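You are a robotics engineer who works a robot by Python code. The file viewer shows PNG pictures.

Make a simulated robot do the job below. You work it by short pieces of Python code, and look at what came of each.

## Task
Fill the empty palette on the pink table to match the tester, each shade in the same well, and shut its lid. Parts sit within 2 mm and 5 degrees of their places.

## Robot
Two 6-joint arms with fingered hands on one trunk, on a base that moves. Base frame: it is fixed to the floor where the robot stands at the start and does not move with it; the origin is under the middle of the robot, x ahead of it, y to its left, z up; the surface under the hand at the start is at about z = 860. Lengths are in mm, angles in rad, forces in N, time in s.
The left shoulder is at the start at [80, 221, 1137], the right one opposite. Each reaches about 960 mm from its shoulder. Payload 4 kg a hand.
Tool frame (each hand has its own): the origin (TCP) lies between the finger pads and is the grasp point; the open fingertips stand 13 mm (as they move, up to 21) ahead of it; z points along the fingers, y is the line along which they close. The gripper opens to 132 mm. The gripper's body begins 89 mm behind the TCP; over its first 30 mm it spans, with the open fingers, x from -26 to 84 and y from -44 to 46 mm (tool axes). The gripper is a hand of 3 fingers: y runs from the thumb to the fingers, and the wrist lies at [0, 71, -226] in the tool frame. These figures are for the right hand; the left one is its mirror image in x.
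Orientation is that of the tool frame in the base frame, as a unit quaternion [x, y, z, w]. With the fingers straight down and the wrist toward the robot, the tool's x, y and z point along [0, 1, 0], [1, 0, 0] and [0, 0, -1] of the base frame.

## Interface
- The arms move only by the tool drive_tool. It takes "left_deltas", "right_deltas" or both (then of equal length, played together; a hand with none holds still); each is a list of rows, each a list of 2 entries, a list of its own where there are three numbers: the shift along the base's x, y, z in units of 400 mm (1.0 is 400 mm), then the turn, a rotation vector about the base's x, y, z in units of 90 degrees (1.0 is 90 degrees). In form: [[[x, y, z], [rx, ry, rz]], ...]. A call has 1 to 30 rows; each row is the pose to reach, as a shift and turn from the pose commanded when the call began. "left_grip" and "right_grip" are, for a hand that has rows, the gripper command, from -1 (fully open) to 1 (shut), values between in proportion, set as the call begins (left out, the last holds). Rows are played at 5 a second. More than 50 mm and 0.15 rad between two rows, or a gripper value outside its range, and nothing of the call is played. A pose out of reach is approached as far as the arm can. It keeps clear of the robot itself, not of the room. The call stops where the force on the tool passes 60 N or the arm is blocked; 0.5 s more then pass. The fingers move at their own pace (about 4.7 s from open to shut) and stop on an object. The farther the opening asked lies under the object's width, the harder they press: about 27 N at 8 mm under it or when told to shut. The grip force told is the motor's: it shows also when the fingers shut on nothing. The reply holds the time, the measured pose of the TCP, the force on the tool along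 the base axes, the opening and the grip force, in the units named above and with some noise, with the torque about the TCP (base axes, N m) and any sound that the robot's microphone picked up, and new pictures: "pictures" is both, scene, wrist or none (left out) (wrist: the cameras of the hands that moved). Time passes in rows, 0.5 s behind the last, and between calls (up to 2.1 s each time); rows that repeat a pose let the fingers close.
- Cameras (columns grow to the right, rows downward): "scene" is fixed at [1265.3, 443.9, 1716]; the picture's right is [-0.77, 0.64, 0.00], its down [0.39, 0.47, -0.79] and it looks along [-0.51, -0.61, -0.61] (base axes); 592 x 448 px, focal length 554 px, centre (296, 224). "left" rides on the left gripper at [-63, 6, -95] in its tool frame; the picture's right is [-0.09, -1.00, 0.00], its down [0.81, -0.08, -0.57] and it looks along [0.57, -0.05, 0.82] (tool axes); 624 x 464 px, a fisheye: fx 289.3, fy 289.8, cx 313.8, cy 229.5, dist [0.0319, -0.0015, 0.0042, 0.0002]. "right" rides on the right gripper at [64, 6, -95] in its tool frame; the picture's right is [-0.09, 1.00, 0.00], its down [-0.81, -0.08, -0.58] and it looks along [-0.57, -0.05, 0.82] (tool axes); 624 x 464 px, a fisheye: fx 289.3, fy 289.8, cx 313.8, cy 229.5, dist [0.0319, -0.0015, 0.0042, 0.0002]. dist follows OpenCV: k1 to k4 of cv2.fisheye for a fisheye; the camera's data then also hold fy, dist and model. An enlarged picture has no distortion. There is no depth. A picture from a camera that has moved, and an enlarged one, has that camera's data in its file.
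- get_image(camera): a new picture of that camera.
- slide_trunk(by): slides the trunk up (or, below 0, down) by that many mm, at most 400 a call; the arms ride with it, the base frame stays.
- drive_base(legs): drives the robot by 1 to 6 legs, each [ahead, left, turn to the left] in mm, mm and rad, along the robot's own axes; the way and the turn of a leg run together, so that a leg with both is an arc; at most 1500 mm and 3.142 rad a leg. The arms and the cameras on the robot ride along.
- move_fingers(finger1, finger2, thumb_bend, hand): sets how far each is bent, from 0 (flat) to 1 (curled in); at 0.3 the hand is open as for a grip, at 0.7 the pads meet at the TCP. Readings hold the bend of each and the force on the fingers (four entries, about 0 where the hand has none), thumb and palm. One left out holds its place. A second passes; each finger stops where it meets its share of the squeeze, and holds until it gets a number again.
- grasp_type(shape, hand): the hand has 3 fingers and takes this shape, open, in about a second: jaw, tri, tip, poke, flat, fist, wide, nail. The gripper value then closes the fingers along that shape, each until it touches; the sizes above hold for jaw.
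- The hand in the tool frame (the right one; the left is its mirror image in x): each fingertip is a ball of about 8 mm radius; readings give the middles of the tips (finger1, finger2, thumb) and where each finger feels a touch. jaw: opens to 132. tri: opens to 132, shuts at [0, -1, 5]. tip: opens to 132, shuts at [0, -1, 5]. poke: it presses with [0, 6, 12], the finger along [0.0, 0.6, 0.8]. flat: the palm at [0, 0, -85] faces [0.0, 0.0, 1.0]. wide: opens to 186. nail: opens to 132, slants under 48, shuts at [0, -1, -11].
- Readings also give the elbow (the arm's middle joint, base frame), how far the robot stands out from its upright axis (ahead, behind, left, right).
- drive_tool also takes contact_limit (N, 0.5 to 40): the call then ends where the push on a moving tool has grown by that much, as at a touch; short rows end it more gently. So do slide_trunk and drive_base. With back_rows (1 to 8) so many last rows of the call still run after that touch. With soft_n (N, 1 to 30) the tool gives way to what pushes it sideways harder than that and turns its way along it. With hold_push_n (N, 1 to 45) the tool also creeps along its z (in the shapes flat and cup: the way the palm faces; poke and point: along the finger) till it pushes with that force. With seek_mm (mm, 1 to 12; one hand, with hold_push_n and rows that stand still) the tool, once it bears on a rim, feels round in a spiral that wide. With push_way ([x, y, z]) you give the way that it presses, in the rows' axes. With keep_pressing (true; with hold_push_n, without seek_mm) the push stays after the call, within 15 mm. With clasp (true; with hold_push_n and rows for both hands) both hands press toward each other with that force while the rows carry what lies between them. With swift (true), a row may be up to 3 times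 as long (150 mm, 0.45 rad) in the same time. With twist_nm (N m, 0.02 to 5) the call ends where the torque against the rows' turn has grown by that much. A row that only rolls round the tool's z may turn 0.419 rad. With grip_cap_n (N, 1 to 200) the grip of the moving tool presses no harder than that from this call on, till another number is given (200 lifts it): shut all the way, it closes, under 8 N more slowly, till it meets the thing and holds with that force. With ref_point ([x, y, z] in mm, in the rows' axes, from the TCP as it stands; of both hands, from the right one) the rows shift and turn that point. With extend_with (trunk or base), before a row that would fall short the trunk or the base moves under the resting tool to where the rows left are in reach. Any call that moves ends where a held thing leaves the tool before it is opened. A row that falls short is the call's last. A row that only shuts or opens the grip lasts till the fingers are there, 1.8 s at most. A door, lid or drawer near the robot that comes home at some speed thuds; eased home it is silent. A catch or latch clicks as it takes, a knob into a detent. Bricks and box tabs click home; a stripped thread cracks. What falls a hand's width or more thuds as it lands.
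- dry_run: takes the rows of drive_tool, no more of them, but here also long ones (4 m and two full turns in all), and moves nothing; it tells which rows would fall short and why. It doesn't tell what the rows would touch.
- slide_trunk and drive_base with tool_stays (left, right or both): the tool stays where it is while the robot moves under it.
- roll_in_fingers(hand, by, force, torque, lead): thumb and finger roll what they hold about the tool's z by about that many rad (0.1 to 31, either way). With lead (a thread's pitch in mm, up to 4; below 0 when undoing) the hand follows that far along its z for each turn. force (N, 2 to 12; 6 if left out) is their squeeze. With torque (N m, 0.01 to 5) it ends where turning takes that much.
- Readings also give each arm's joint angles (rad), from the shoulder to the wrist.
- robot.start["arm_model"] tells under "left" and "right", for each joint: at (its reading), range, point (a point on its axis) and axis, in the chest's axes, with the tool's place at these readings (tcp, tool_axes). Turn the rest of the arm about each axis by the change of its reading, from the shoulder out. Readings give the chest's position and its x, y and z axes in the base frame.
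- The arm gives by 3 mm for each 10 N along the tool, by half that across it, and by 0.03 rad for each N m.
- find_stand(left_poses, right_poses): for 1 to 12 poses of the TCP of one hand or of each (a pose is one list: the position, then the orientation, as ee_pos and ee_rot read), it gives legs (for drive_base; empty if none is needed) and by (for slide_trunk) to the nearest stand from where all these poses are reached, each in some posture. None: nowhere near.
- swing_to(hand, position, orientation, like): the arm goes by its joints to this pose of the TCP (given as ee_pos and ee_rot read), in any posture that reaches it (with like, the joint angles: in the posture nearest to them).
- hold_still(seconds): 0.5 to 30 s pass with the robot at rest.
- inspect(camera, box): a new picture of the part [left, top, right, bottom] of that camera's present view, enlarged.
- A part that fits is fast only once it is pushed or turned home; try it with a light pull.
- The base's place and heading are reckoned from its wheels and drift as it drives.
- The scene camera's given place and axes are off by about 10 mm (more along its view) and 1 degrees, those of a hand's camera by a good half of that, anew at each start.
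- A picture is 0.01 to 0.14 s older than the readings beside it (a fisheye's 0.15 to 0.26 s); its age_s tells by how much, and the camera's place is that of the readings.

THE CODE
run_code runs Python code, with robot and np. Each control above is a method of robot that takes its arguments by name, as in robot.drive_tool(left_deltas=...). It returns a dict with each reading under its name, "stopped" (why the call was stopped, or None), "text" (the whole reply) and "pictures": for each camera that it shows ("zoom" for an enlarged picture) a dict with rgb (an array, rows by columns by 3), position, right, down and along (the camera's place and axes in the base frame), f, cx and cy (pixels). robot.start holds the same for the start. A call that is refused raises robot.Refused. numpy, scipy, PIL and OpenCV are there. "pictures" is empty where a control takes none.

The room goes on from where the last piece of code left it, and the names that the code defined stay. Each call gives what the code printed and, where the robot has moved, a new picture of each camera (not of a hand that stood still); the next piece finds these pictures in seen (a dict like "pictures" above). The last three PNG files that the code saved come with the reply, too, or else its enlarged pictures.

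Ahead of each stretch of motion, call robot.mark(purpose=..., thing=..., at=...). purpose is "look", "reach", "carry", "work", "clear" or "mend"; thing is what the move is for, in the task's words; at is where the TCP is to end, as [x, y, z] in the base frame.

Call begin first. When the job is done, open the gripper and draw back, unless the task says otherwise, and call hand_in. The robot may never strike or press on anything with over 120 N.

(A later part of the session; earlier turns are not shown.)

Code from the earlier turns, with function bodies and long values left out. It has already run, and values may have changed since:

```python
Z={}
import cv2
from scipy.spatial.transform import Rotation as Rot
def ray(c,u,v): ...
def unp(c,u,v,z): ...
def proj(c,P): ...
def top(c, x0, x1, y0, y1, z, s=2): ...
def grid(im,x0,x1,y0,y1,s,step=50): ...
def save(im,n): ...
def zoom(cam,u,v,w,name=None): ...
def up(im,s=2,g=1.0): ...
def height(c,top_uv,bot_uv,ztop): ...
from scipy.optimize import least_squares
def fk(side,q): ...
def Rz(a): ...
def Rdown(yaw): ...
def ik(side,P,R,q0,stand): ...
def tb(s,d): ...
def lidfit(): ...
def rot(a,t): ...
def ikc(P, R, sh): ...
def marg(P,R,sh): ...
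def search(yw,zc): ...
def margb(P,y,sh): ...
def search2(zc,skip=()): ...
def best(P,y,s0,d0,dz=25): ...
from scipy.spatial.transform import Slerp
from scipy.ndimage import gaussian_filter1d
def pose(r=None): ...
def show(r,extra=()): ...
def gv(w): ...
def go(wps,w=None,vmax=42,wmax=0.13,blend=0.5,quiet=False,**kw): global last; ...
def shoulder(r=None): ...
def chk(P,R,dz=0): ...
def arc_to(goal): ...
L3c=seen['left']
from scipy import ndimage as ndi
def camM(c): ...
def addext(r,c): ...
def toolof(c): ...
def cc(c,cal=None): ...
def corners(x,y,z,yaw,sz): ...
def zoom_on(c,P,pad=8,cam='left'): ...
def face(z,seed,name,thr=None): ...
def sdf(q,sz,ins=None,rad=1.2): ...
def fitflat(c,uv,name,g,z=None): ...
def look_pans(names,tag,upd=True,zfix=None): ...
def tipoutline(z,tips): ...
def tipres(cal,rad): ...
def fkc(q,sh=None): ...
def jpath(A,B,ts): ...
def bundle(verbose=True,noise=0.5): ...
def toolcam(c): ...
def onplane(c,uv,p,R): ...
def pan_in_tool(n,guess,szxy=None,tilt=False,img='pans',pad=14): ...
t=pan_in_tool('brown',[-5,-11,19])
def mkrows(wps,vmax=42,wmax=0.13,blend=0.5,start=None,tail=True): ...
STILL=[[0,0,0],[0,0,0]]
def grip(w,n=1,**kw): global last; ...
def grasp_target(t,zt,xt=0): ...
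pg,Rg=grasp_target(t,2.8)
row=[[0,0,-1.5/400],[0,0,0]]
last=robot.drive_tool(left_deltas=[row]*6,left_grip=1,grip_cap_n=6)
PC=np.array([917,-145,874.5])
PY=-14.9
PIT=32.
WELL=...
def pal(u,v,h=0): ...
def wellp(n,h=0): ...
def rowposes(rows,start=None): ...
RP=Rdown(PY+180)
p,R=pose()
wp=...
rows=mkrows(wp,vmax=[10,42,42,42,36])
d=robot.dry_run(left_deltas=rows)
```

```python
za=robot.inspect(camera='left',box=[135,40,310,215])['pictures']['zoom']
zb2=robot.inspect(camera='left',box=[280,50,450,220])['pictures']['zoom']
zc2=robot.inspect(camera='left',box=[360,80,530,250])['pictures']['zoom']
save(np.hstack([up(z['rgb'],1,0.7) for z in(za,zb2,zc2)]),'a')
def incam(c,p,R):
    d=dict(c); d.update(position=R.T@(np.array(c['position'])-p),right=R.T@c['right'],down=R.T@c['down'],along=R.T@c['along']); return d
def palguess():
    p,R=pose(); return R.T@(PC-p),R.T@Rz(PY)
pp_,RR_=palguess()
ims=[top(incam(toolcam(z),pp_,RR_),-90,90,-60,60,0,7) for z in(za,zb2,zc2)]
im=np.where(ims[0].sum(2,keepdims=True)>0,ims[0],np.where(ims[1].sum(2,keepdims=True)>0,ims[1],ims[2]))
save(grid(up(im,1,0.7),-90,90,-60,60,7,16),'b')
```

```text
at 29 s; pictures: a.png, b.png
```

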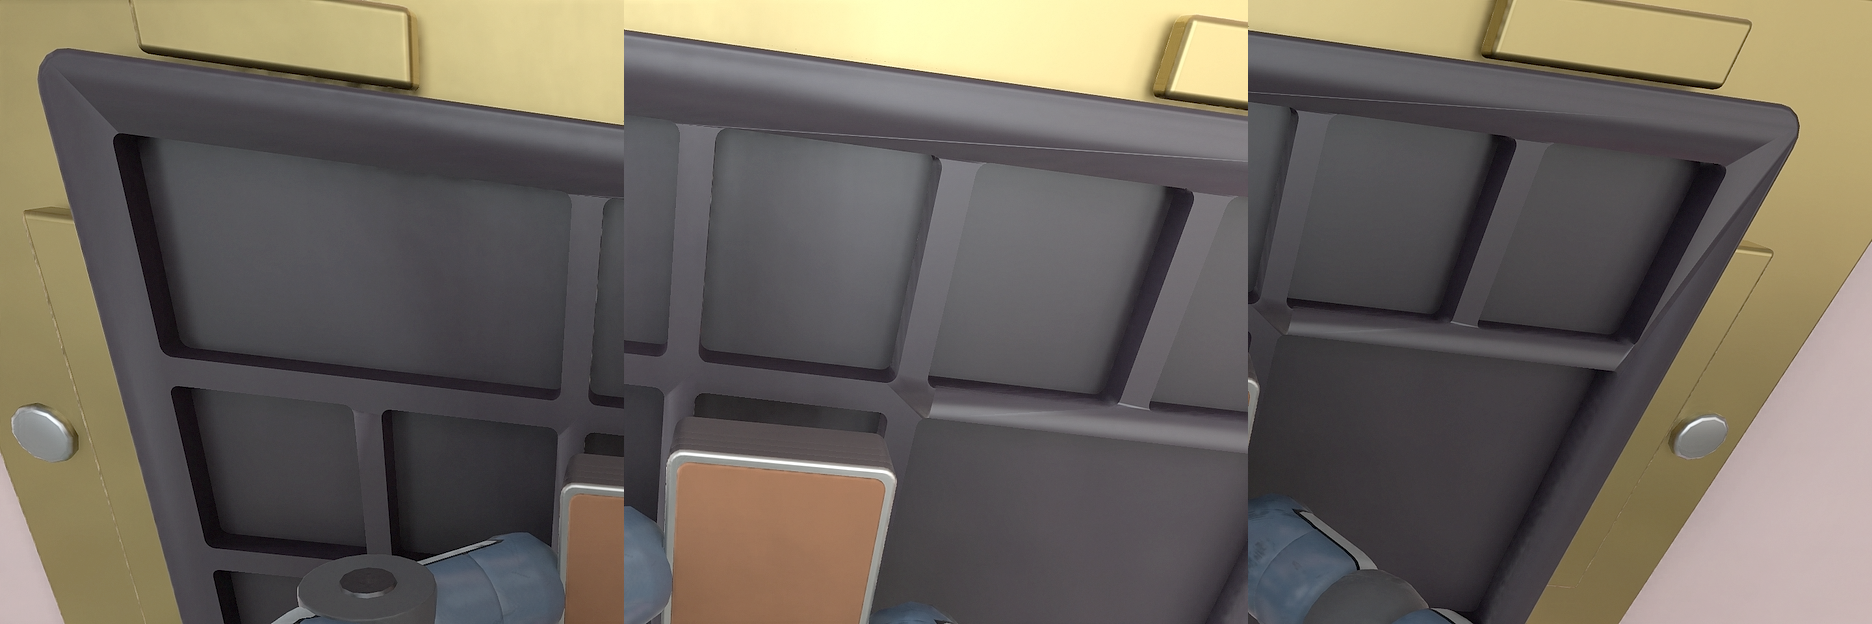

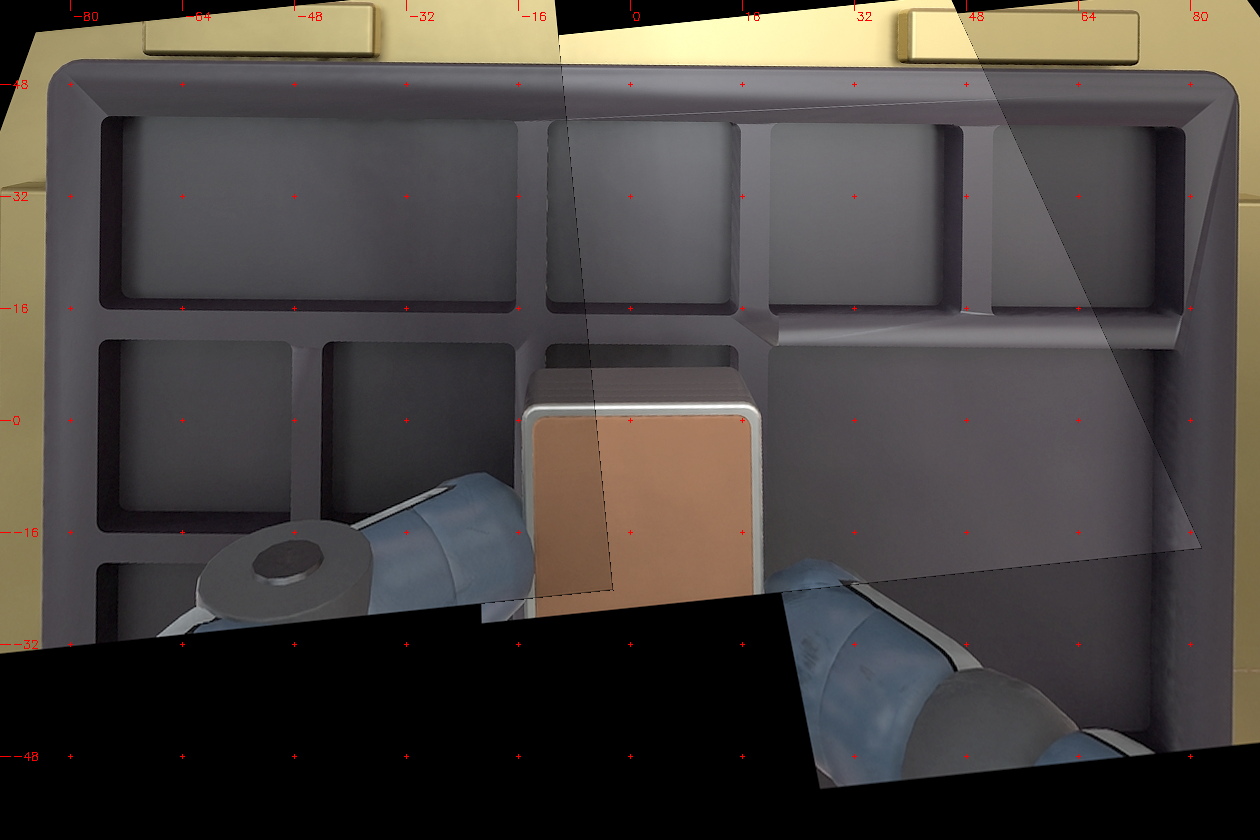

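```python
WH=13.8; OUT=[85.6,53.6]; FILLED={}
def edges(wh=None,out=None):
    wh=wh or WH; out=out or OUT; E=[]
    for n,(cu,cv_,nu,nv) in WELL.items():
        if n in FILLED: continue
        c=np.array([cu,cv_])*PIT; h=np.array([nu-1,nv-1])*PIT/2
        for ax in(0,1):
            for sg in(-1,1):
                for t in np.arange(-h[1-ax]-10.5,h[1-ax]+10.6,1.5):
                    p=c.copy(); p[ax]+=sg*h[ax]; p[1-ax]+=t; nr=np.zeros(2); nr[ax]=sg; E.append((*p,*nr,0))
    for t in np.arange(-45,46,2.): E+=[(0,t,1,0,1),(0,t,-1,0,1)]
    for t in np.arange(-78,79,2.): E+=[(t,0,0,1,2)]
    return np.array(E)
def pal_shots(p,R):
    c=incam(toolcam(L3c),p,R); zs=[]
    for u0,u1 in[(-90,-40),(-48,0),(0,48),(40,90)]:
        for v0,v1 in[(0,58),(-52,6)]:
            P=np.array([[u,v,0] for u in np.linspace(u0,u1,3) for v in np.linspace(v0,v1,3)])
            d=P-c['position']; ang=np.degrees(np.arccos(d@c['along']/np.linalg.norm(d,axis=1)))
            if ang.max()>62: continue
            z=zoom_on(c,P,2)
            if z is not None: z['rng']=(u0,u1,v0,v1); zs.append(z)
    return zs
def pal_fit(zs,p,R,free=False,use_out=False,rngs=(3.0,1.0,0.5),fixtilt=False,img='palfit'):
    E=edges(); off=np.array([WH,*OUT])
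    for rg in rngs:
        ob=[]
        for z in zs:
            zt_=toolcam(z); c=incam(zt_,p,R); u0,u1,v0,v1=z['rng']; B=E[:,:2]+E[:,2:4]*off[E[:,4].astype(int)][:,None]
            k=(B[:,0]>u0)&(B[:,0]<u1)&(B[:,1]>v0)&(B[:,1]<v1); e=E[k]; B=B[k]
            if not len(e): continue
            s=np.arange(-rg-.6,rg+.61,0.04); a=np.linspace(-.7,.7,7); N=e[:,2:4]; Tn=N[:,::-1]
            Q=B[:,None,None]+N[:,None,None]*s[None,:,None,None]+Tn[:,None,None]*a[None,None,:,None]
            uv=proj(c,np.concatenate([Q,np.zeros(Q.shape[:-1]+(1,))],-1))-0.5
            col=np.stack([ndi.map_coordinates(z['rgb'][...,j].astype(float),[uv[...,1],uv[...,0]],order=1,cval=np.nan) for j in range(3)],-1).mean(2)
            g=gaussian_filter1d(np.log(col[...,1]+15),2,axis=1,order=1)/0.04
            look=((B-c['position'][:2])*N).sum(1)/c['position'][2]  # >0: wall faces the camera
            for i in range(len(e)):
                if np.isnan(g[i]).any(): continue
                if e[i,4]==0 and -0.02<look[i]<0.1: continue
                if e[i,4]>0 and look[i]<0: continue
                gi=g[i] if (look[i]>0 or e[i,4]>0) else abs(g[i]); j=15+gi[15:-15].argmax()
                if gi[j]<0.15 or j in(15,len(s)-16): continue
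                ct=col[i,j+12] if e[i,4]==0 else col[i,j-14]; co=col[i,j-12] if e[i,4]==0 else col[i,j+12]
                if not(ct[0]>=ct[1]-1 and ct[2]>ct[1] and ct[2]-ct[0]<0.16*ct[0]+2): continue
                if e[i,4]==0 and np.ptp(co)>0.25*co.mean()+6: continue
                q=B[i]+N[i]*s[j]; d=R@(np.r_[q,0]-c['position']); ob.append((*d,*e[i],look[i]>0,*q))
        ob=np.array(ob); o=toolcam(L3c)['position']
        def f(x):
            rv=x[3:6].copy()
            R2=R@Rot.from_rotvec(rv).as_matrix(); d=ob[:,:3]@R2; oo=(o-p-x[:3])@R2; q=oo[:2]-d[:,:2]*(oo[2]/d[:,2:3])
            of=off+x[6:9]
            r=((q-ob[:,3:5])*ob[:,5:7]).sum(1)-of[ob[:,7].astype(int)]
            return r
        x=np.zeros(9); w=np.ones(len(ob)); pw=np.r_[.01,.01,.05 if rg<2 else 3,[20 if rg<2 and not fixtilt else 1e4]*2,1,(0.1 if free and rg<2 else 1e3),[1e3 if use_out else 0.1]*2]
        for fs in(rg,rg/2,rg/4,rg/6,rg/6):
            w=1/np.sqrt(1+(f(x)/fs)**2)**2 if fs<rg else w
            x=least_squares(lambda x:np.r_[f(x)*w,x*pw],x).x
        r=f(x); inl=abs(r)<0.2; p=p+x[:3]; R=R@Rot.from_rotvec(x[3:6]).as_matrix(); off=off+x[6:9]
    print('pal: n',len(ob),'inl',inl.sum(),'well-u/well-v/out',[(inl&k).sum() for k in((ob[:,7]==0)&(ob[:,5]!=0),(ob[:,7]==0)&(ob[:,6]!=0),ob[:,7]>0)],'rms %.3f'%r[inl].std(),'off',off,'normal in tool',np.degrees(R[:2,2]))
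    im=np.zeros((840,1260,3),np.uint8)
    for z in zs:
        t=top(incam(toolcam(z),p,R),-90,90,-60,60,0,7)[:840,:1260]; u0,u1,v0,v1=z['rng']; sl=(slice((60-v1)*7,(60-v0)*7),slice((u0+90)*7,(u1+90)*7)); im[sl]=t[sl]
    im=up(im,1,0.75)
    for q,i in zip(ob[:,-2:],inl): cv2.circle(im,(int((q[0]+90)*7),int((60-q[1])*7)),2,(0,255,0) if i else (255,0,0),-1)
    if img: save(im,img)
    return p,R,off
zs=pal_shots(pp_,RR_)
pp1,RR1,off=pal_fit(zs,pp_+RR_@[1.6,-3,0],RR_@Rz(-.6),free=True,rngs=(1.5,0.7,0.5))
p,R=pose(); print('world',p+R@pp1,np.degrees(np.arctan2((R@RR1)[1,0],(R@RR1)[0,0])))
```

```text
pal: n 631 inl 583 well-u/well-v/out [np.int64(243), np.int64(244), np.int64(96)] rms 0.030 off [13.87 85.54 53.6 ] normal in tool [ 0.05 -0.18]
world [ 917.75 -148.52  873.98] -15.492462043438117
at 29 s; pictures: palfit.png
```

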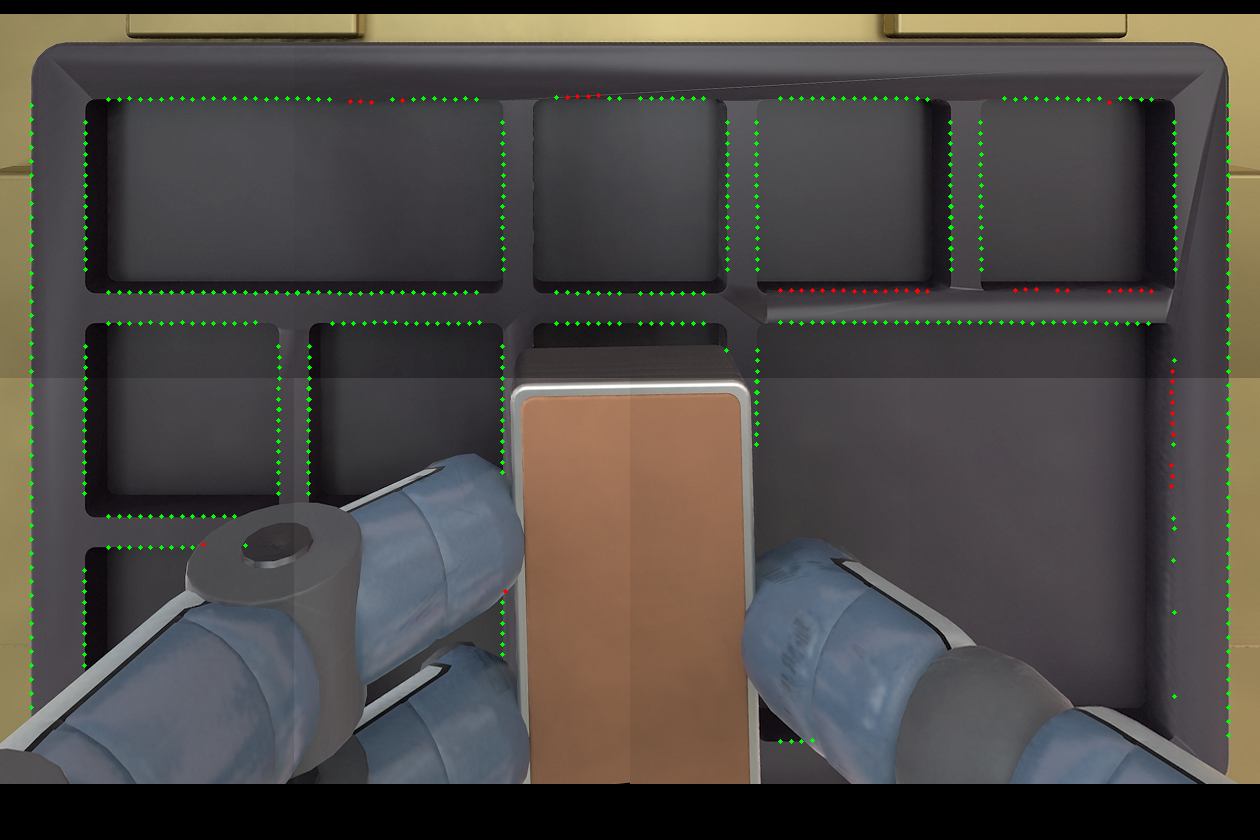

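```python
WH=off[0]; OUT=list(off[1:]); OUT[1]=53.54
p,R=pose(); PC=p+R@pp1; PY=-15.4; PH=12.2
def panR(t): return Rot.from_rotvec(np.radians([t[4],t[5],t[3]] if len(t)>4 else [0,0,t[3]])).as_matrix()
def relerr(n,t,pp,RR):
    Rp=panR(t); b=RR.T@(t[:3]+Rp@[0,0,PH]-pp); e=b-[WELL[n][0]*PIT,WELL[n][1]*PIT,0]
    y=RR.T@Rp[:,1]; yaw=np.degrees(np.arctan2(-y[1],-y[0])); tl=np.degrees((RR.T@-Rp[:,2])[:2])
    print(n,'bottom err u,v,h',e,'yaw err %.2f'%yaw,'tilt',tl); return e,yaw
def moverel(duvh,dyaw=0,via=None,**kw):
    p,R=pose(); R2=Rz(dyaw)@R; wps=[(p+Rz(PY)@np.array(v,float),R2) for v in ([via] if via is not None else [])+[duvh]]
    r=go(wps,**kw); print('   moved(meas)',Rz(PY).T@(pose()[0]-p),'asked',np.array(duvh,float)); return r
LOG=[]
def measure(n,guess=(0,-1,3.5)):
    global PPt,RRt,TT
    TT=pan_in_tool(n,list(guess),tilt=True)
    a,b=palguess(); PPt,RRt,o=pal_fit(pal_shots(a,b),a,b,use_out=True,rngs=(2.5,0.8,0.5))
    p,R=pose(); Rw=R@RRt; LOG.append(np.r_[p+R@PPt,np.degrees(np.arctan2(Rw[1,0],Rw[0,0]))]); print('palette world',LOG[-1])
    return relerr(n,TT,PPt,RRt)
TT=pan_in_tool('brown',[0,-1,3],tilt=True)
e,yw=relerr('brown',TT,pp1,RR1)
moverel([-e[0],-e[1],2.0-e[2]],-yw,vmax=10)
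e,yw=measure('brown')
```

```text
brown in tool: flat [ 0.01 -1.11  3.03 -0.51] 0.042  full [ 0.16 -1.12  3.27 -0.47  0.88  0.28] 0.026 inl 0.96
brown bottom err u,v,h [-1.48  2.31 13.85] yaw err 1.43 tilt [-1.06  0.31]
t 30.4 stop None pos [ 912.4 -163.1  892.2] yaw 163.90 z-axis [0.0, 0.003, -1.0] F [-0.3, 0.2, -1.2] gap 23.4 gf 6.0 q [1.461, -0.007, 0.0, 1.454, -0.559, -0.977, -2.183] chest [585.8, 397.5, 1573.5]
   moved(meas) [  1.48  -1.98 -11.1 ] asked [  1.48  -2.31 -11.85]
brown in tool: flat [ 0.07 -1.33  3.02 -0.47] 0.036  full [ 0.18 -1.33  3.2  -0.44  0.62  0.19] 0.027 inl 0.96
pal: n 692 inl 564 well-u/well-v/out [np.int64(222), np.int64(248), np.int64(94)] rms 0.030 off [13.87 85.54 53.54] normal in tool [-0.13 -0.17]
palette world [ 916.83 -149.16  873.31  -15.67]
brown bottom err u,v,h [0.95 1.2  3.5 ] yaw err 0.01 tilt [-0.78  0.06]
at 30 s; pictures: scene, left, pans.png, palfit.png
```

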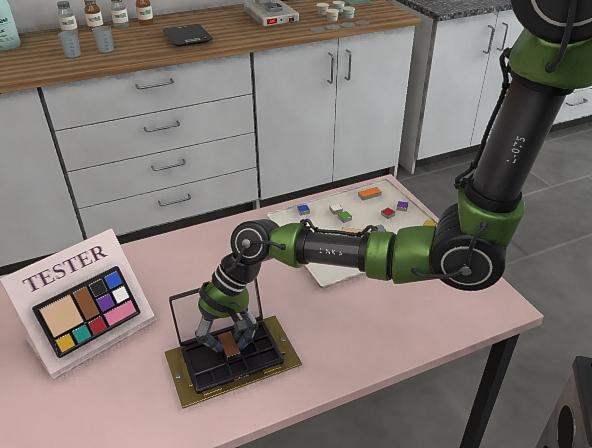

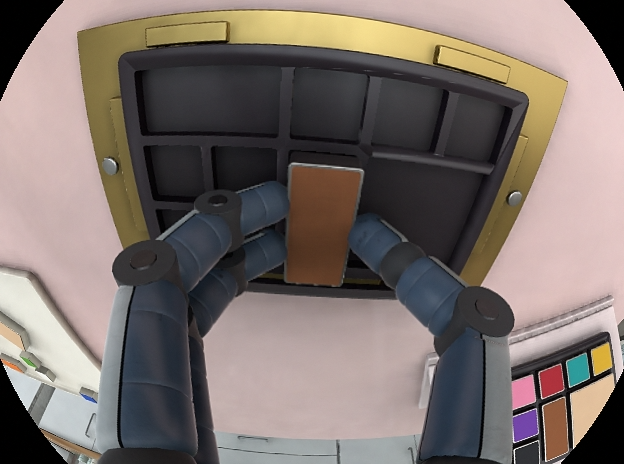

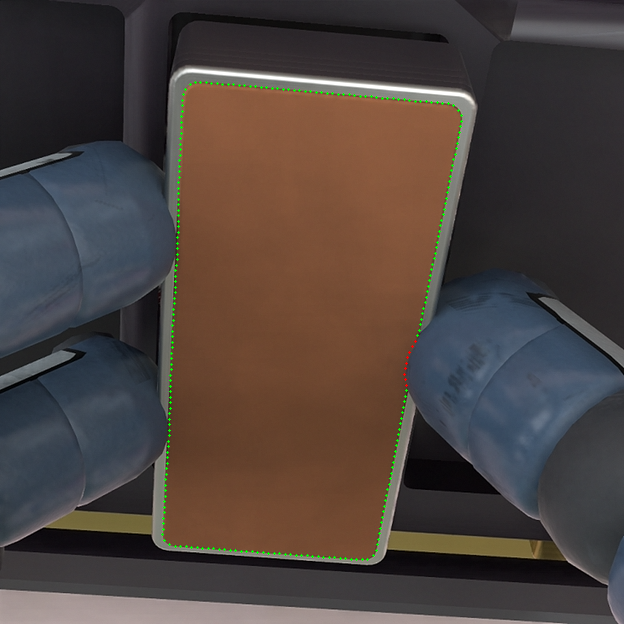

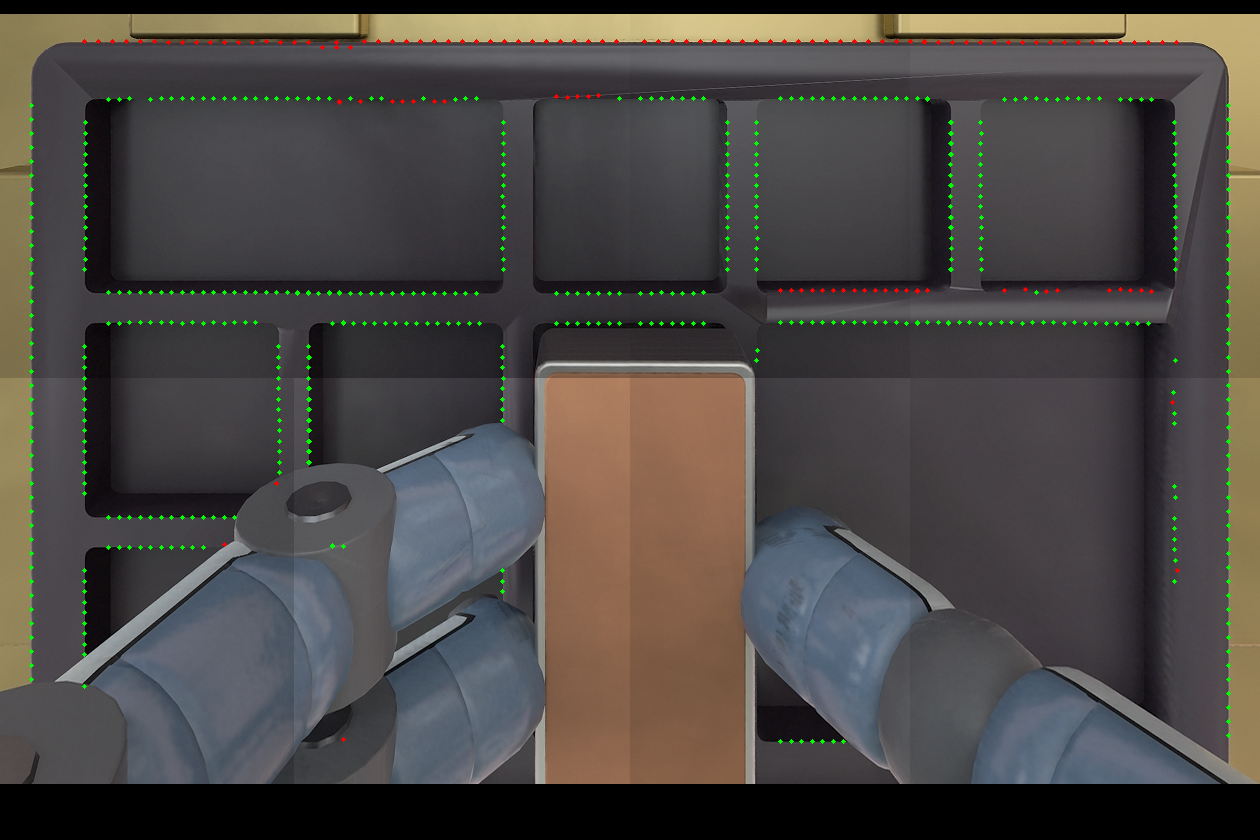

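```python
OUT[1]=53.8
last=robot.hold_still(seconds=0.5); show(last)
e,yw=measure('brown')
```

```text
t 30.9 stop None pos [ 912.5 -163.2  892.3] yaw 163.90 z-axis [-0.001, 0.002, -1.0] F [0.0, 0.0, 0.1] gap 23.4 gf 6.1 q [1.463, -0.007, 0.0, 1.454, -0.559, -0.977, -2.183] chest [585.8, 397.6, 1573.5]
brown in tool: flat [ 0.08 -1.33  3.04 -0.46] 0.037  full [ 0.19 -1.33  3.2  -0.44  0.67  0.18] 0.026 inl 0.96
pal: n 691 inl 631 well-u/well-v/out [np.int64(220), np.int64(233), np.int64(178)] rms 0.066 off [13.87 85.54 53.8 ] normal in tool [-0.14 -0.18]
palette world [ 916.71 -149.14  874.74  -15.57]
brown bottom err u,v,h [1.15 1.1  2.14] yaw err -0.09 tilt [-0.85  0.05]
at 31 s; pictures: scene, pans.png, palfit.png
```

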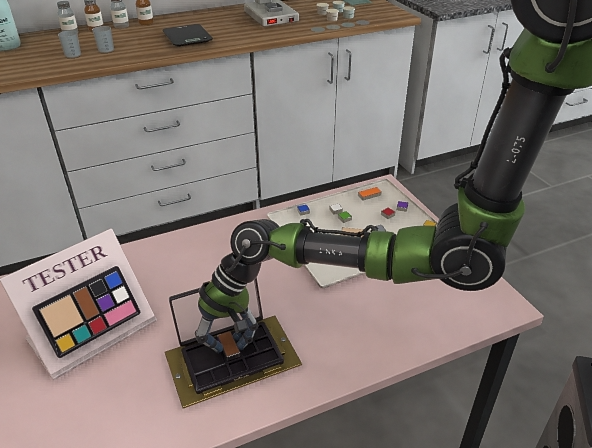

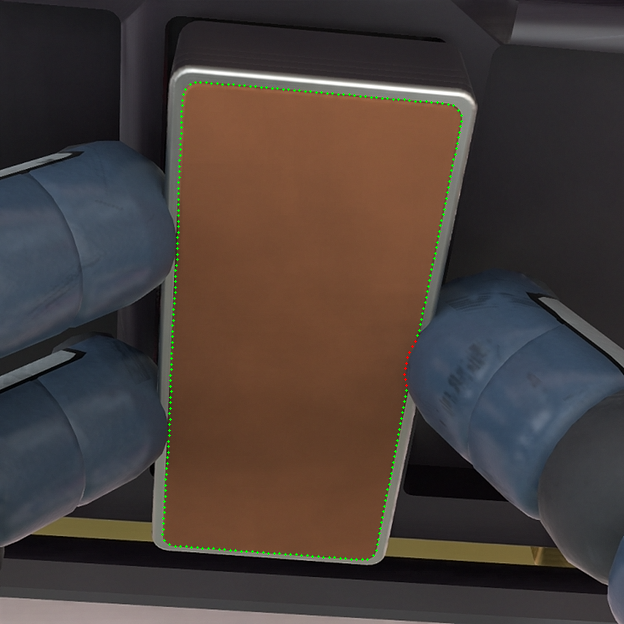

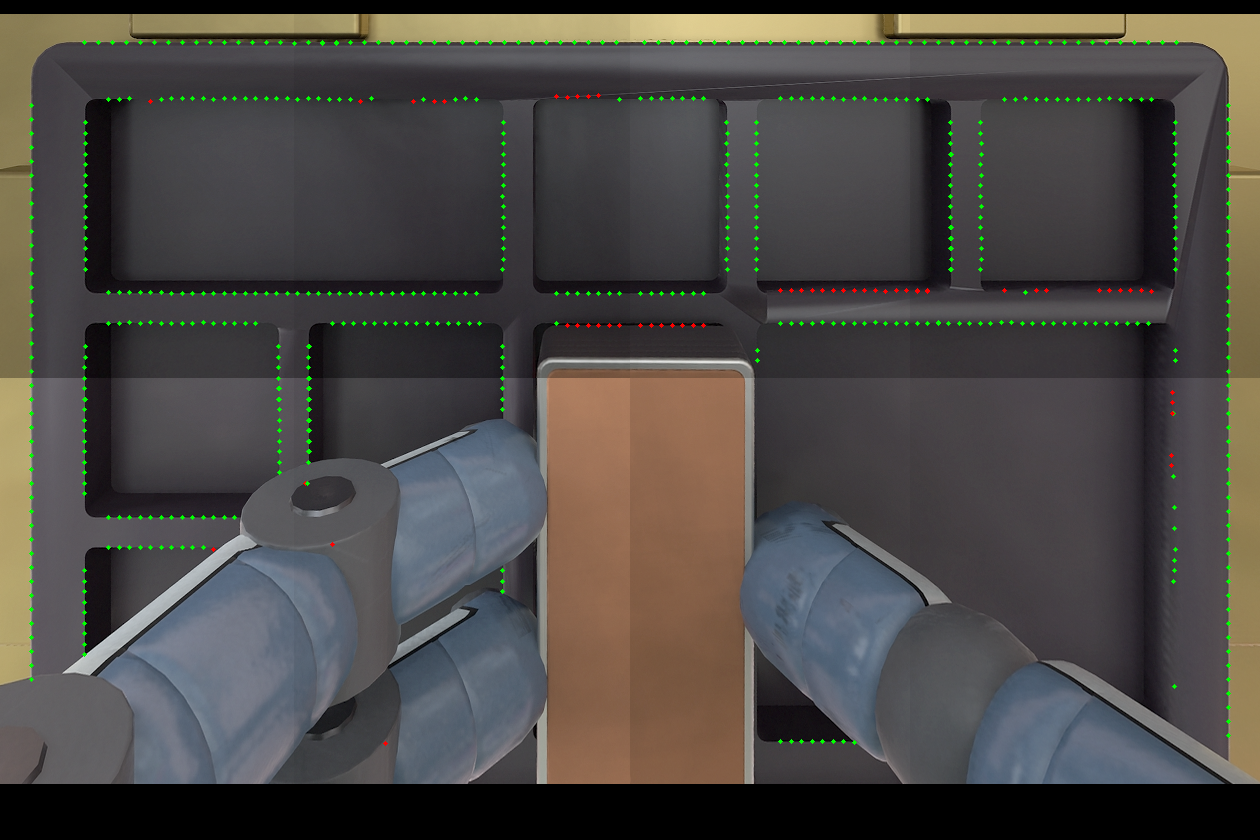

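```python
OUT[1]=53.9
def fine(steps,dyaw=0,still=3,**kw):
    global last
    p,_=pose()
    rows=[[(Rz(PY)@np.array(s,float)/400).tolist(),[0,0,dyaw/90]] for s in steps]; rows+= [rows[-1]]*still
    last=robot.drive_tool(left_deltas=rows,**kw); show(last,['left_mean force','left_touch','left_finger forces']); print('   moved(meas)',Rz(PY).T@(pose()[0]-p),'asked',np.array(steps[-1],float))
    for l in last['text'].split('\n'):
        if any(k in l for k in('sound','heard','click','thud')): print(l)
fine([[-e[0],-e[1],-1.2]],-yw)
e,yw=measure('brown')
```

```text
t 31.7 stop None pos [ 911.7 -163.9  890.6] yaw 163.90 z-axis [-0.001, 0.002, -1.0] F [0.6, 0.2, -0.2] gap 23.4 gf 6.1 q [1.456, -0.005, 0.0, 1.449, -0.564, -0.976, -2.175] chest [585.8, 397.5, 1573.5]
    left_mean force [0.15, 0.28, -0.11]
    left_touch [[-12.2, 12.8, 4.6], [11.9, 11.8, 5.8], [1.3, -14.7, 4.1]]
    left_finger forces [2.9, 3.1, 0.1, 0.1, 6.1, 0.0]
   moved(meas) [-0.59 -0.89 -1.7 ] asked [-1.15 -1.1  -1.2 ]
brown in tool: flat [ 0.09 -1.33  3.04 -0.47] 0.039  full [ 0.2  -1.33  3.22 -0.44  0.67  0.19] 0.027 inl 0.96
pal: n 702 inl 651 well-u/well-v/out [np.int64(232), np.int64(241), np.int64(178)] rms 0.036 off [13.87 85.54 53.9 ] normal in tool [-0.1 -0.2]
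palette world [ 917.58 -148.67  874.65  -15.57]
brown bottom err u,v,h [-0.13 -0.48  0.52] yaw err -0.09 tilt [-0.87  0.1 ]
at 32 s; pictures: scene, pans.png, palfit.png
```

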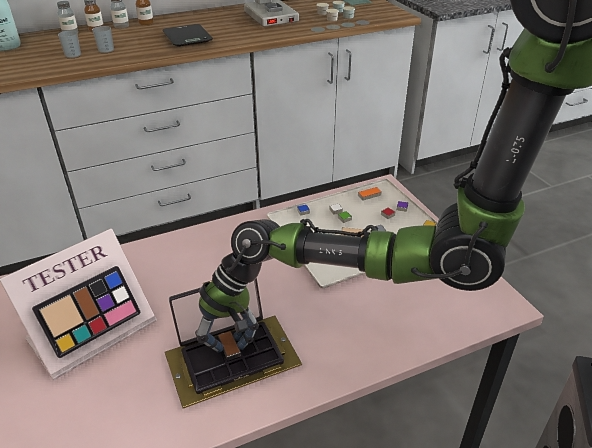

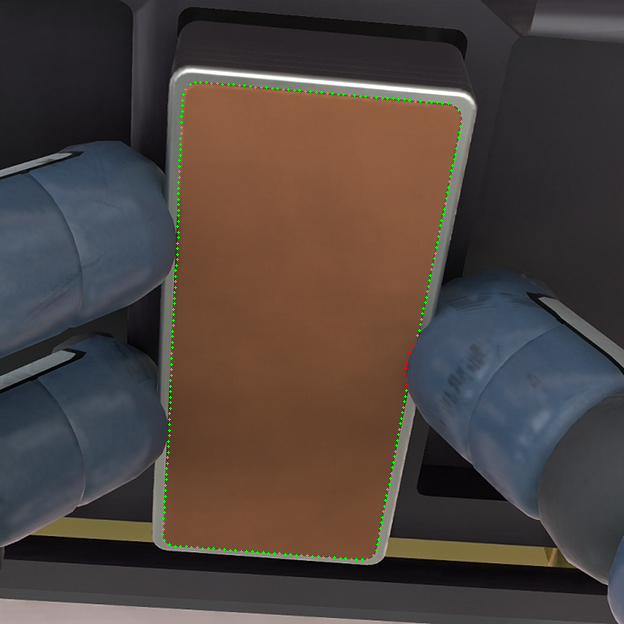

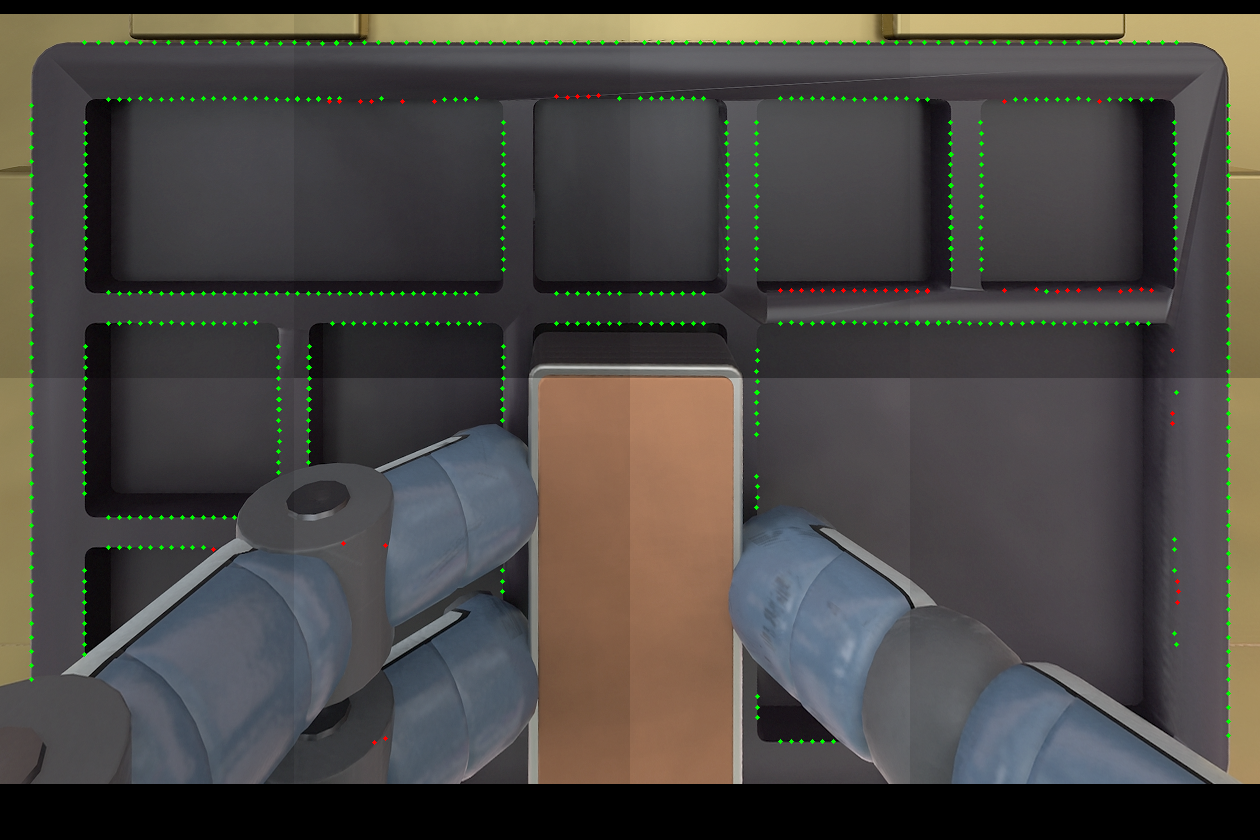

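```python
fine([[0.1,0.55,0],[0.1,0.55,-1.2],[0.1,0.55,-2.4]],still=3)
e,yw=measure('brown')
```

```text
t 33.0 stop None pos [ 911.1 -161.8  888.8] yaw 163.90 z-axis [-0.001, 0.002, -1.0] F [-0.5, 0.6, 0.0] gap 23.4 gf 5.3 q [1.459, -0.007, 0.0, 1.442, -0.564, -0.969, -2.173] chest [585.8, 397.5, 1573.5]
    left_mean force [-0.07, 0.03, -0.4]
    left_touch [[-11.5, 11.6, 5.3], [11.7, 12.2, 6.4], [0.2, -14.8, 3.8]]
    left_finger forces [3.0, 3.2, 0.0, 0.1, 6.0, 0.1]
   moved(meas) [-1.14  1.87 -1.8 ] asked [ 0.1   0.55 -2.4 ]
brown in tool: flat [ 0.1  -1.33  3.06 -0.47] 0.043  full [ 0.23 -1.34  3.28 -0.43  0.69  0.24] 0.026 inl 0.96
pal: n 704 inl 640 well-u/well-v/out [np.int64(231), np.int64(232), np.int64(177)] rms 0.037 off [13.87 85.54 53.9 ] normal in tool [-0.1  -0.19]
palette world [ 916.78 -147.61  874.99  -15.57]
brown bottom err u,v,h [-0.19  0.53 -1.68] yaw err -0.10 tilt [-0.88  0.14]
at 33 s; pictures: scene, pans.png, palfit.png
```

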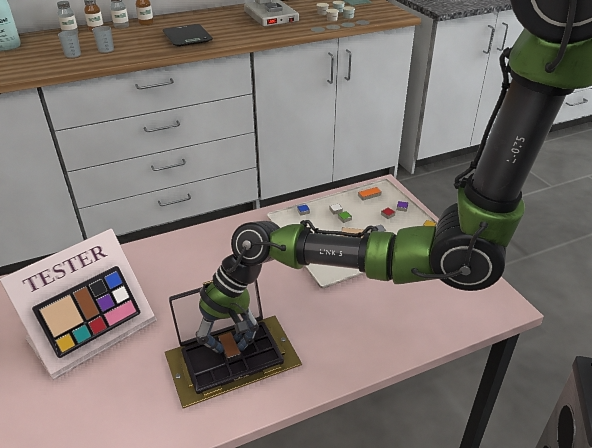

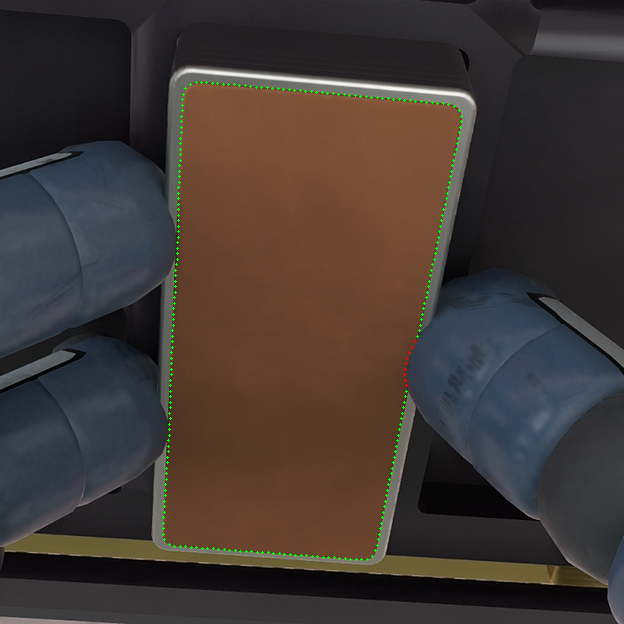

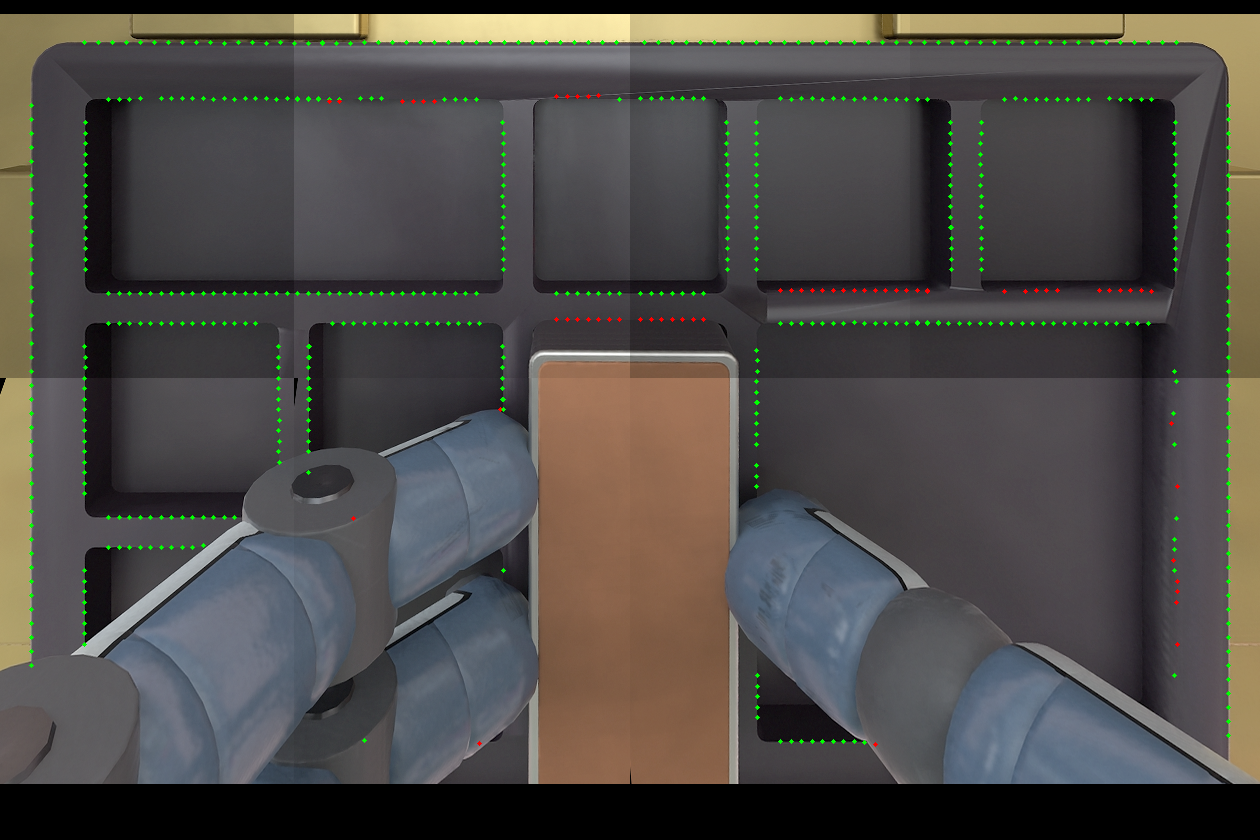

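```python
z=robot.inspect(camera='left',box=[282,135,372,185])['pictures']['zoom']; Z['bfront']=z; save(up(z['rgb'],2,0.55),'a')
zsx=zoom('scene',232,347,60,'sc_brown'); save(up(zsx['rgb'],2,0.6),'b')
Rp=panR(TT)@np.array([[0,-1,0],[-1,0,0],[0,0,-1.]])
save(grid(up(top(incam(toolcam(z),TT[:3],Rp),-16,16,22,38,0,36),1,0.55),-16,16,22,38,36,2),'c')
```

```text
at 33 s; pictures: a.png, b.png, c.png
```

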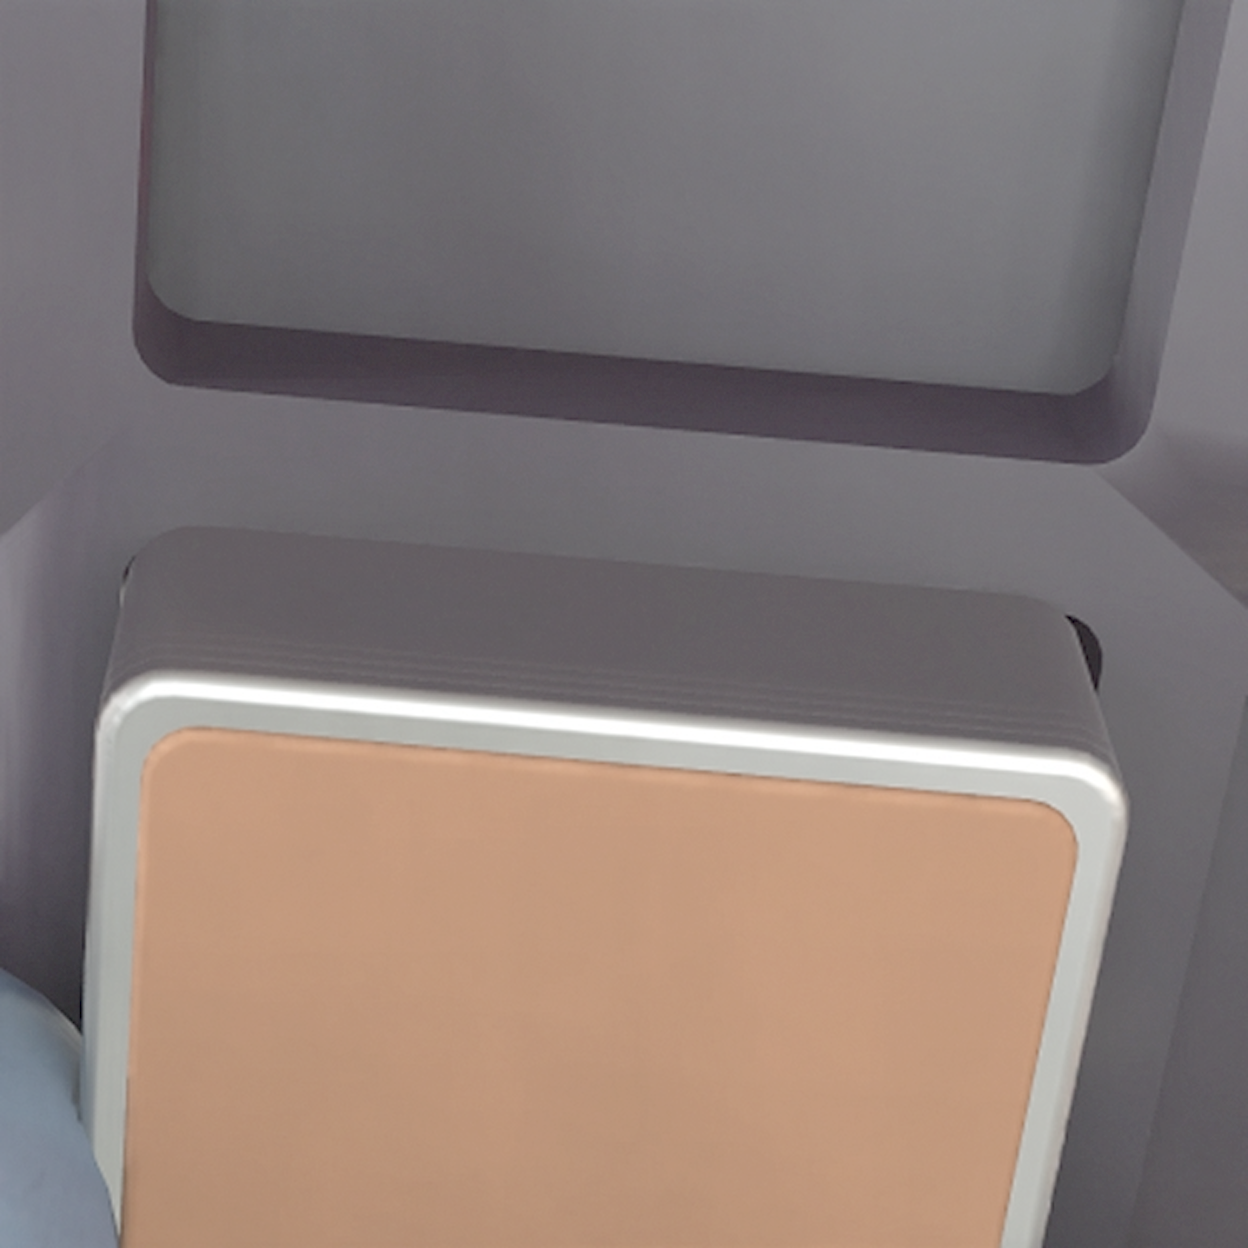

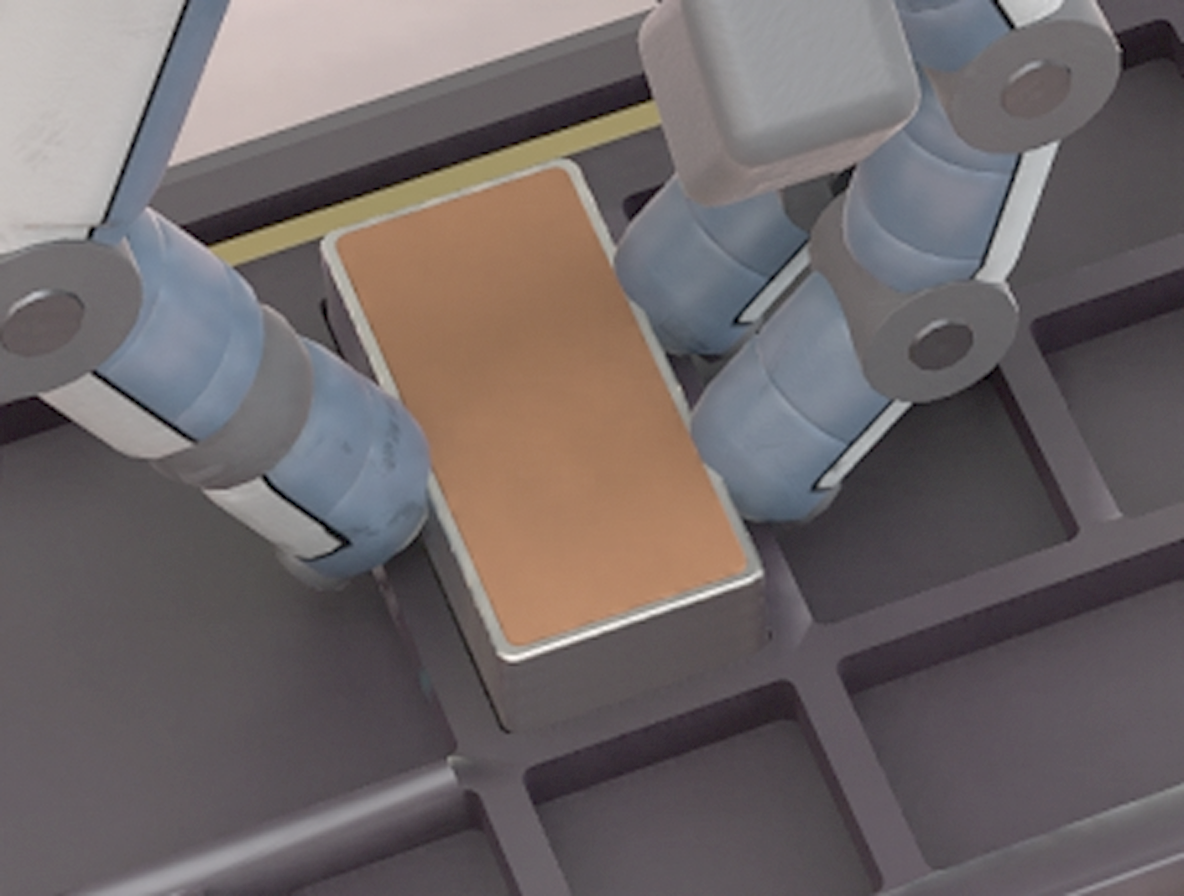

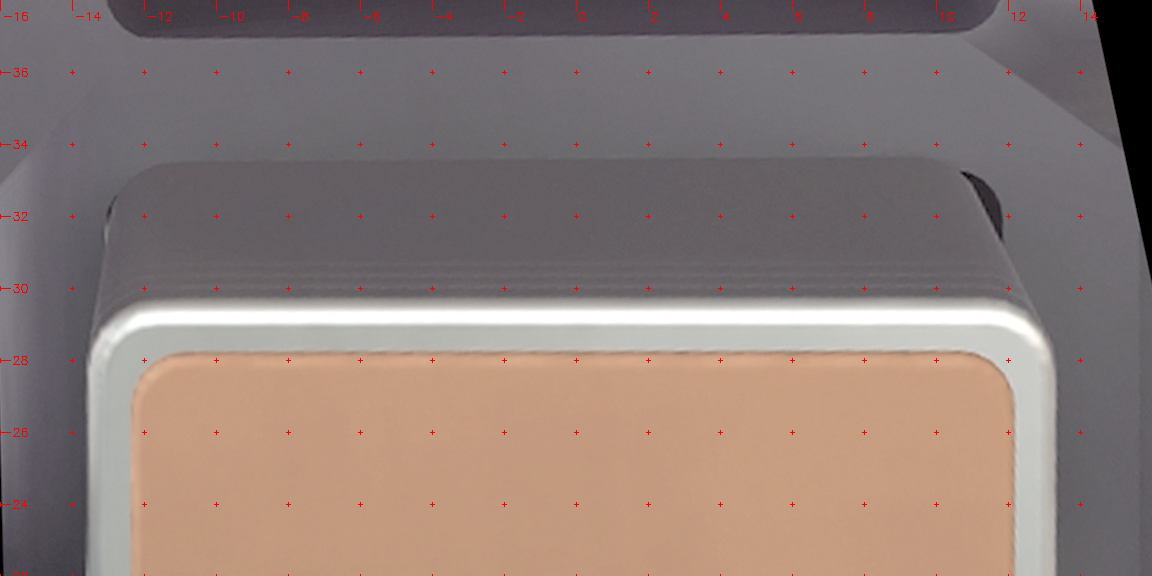

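```python
fine([[0.1,-0.4,0],[0.1,-0.4,-1.2]],still=3)
e,yw=measure('brown')
```

```text
t 34.1 stop None pos [ 910.5 -162.3  887.5] yaw 163.90 z-axis [-0.001, 0.002, -1.0] F [-1.0, 0.5, 0.6] gap 23.3 gf 6.1 q [1.457, -0.005, 0.0, 1.436, -0.565, -0.965, -2.169] chest [585.6, 397.7, 1573.5]
    left_mean force [0.22, -0.01, 0.09]
    left_touch [[-11.7, 13.3, 5.7], [12.3, 13.1, 5.6], [0.2, -14.4, 4.3]]
    left_finger forces [3.2, 3.5, 0.0, 0.0, 6.1, 0.1]
   moved(meas) [-0.45 -0.64 -1.3 ] asked [ 0.1 -0.4 -1.2]
brown in tool: flat [ 0.07 -1.37  2.98 -0.5 ] 0.039  full [ 0.21 -1.38  3.21 -0.46  0.63  0.26] 0.026 inl 0.96
pal: n 704 inl 637 well-u/well-v/out [np.int64(227), np.int64(234), np.int64(176)] rms 0.040 off [13.87 85.54 53.9 ] normal in tool [-0.11 -0.19]
palette world [ 916.44 -148.13  875.01  -15.56]
brown bottom err u,v,h [-0.41  0.5  -2.94] yaw err -0.08 tilt [-0.82  0.15]
at 34 s; pictures: scene, pans.png, palfit.png
```

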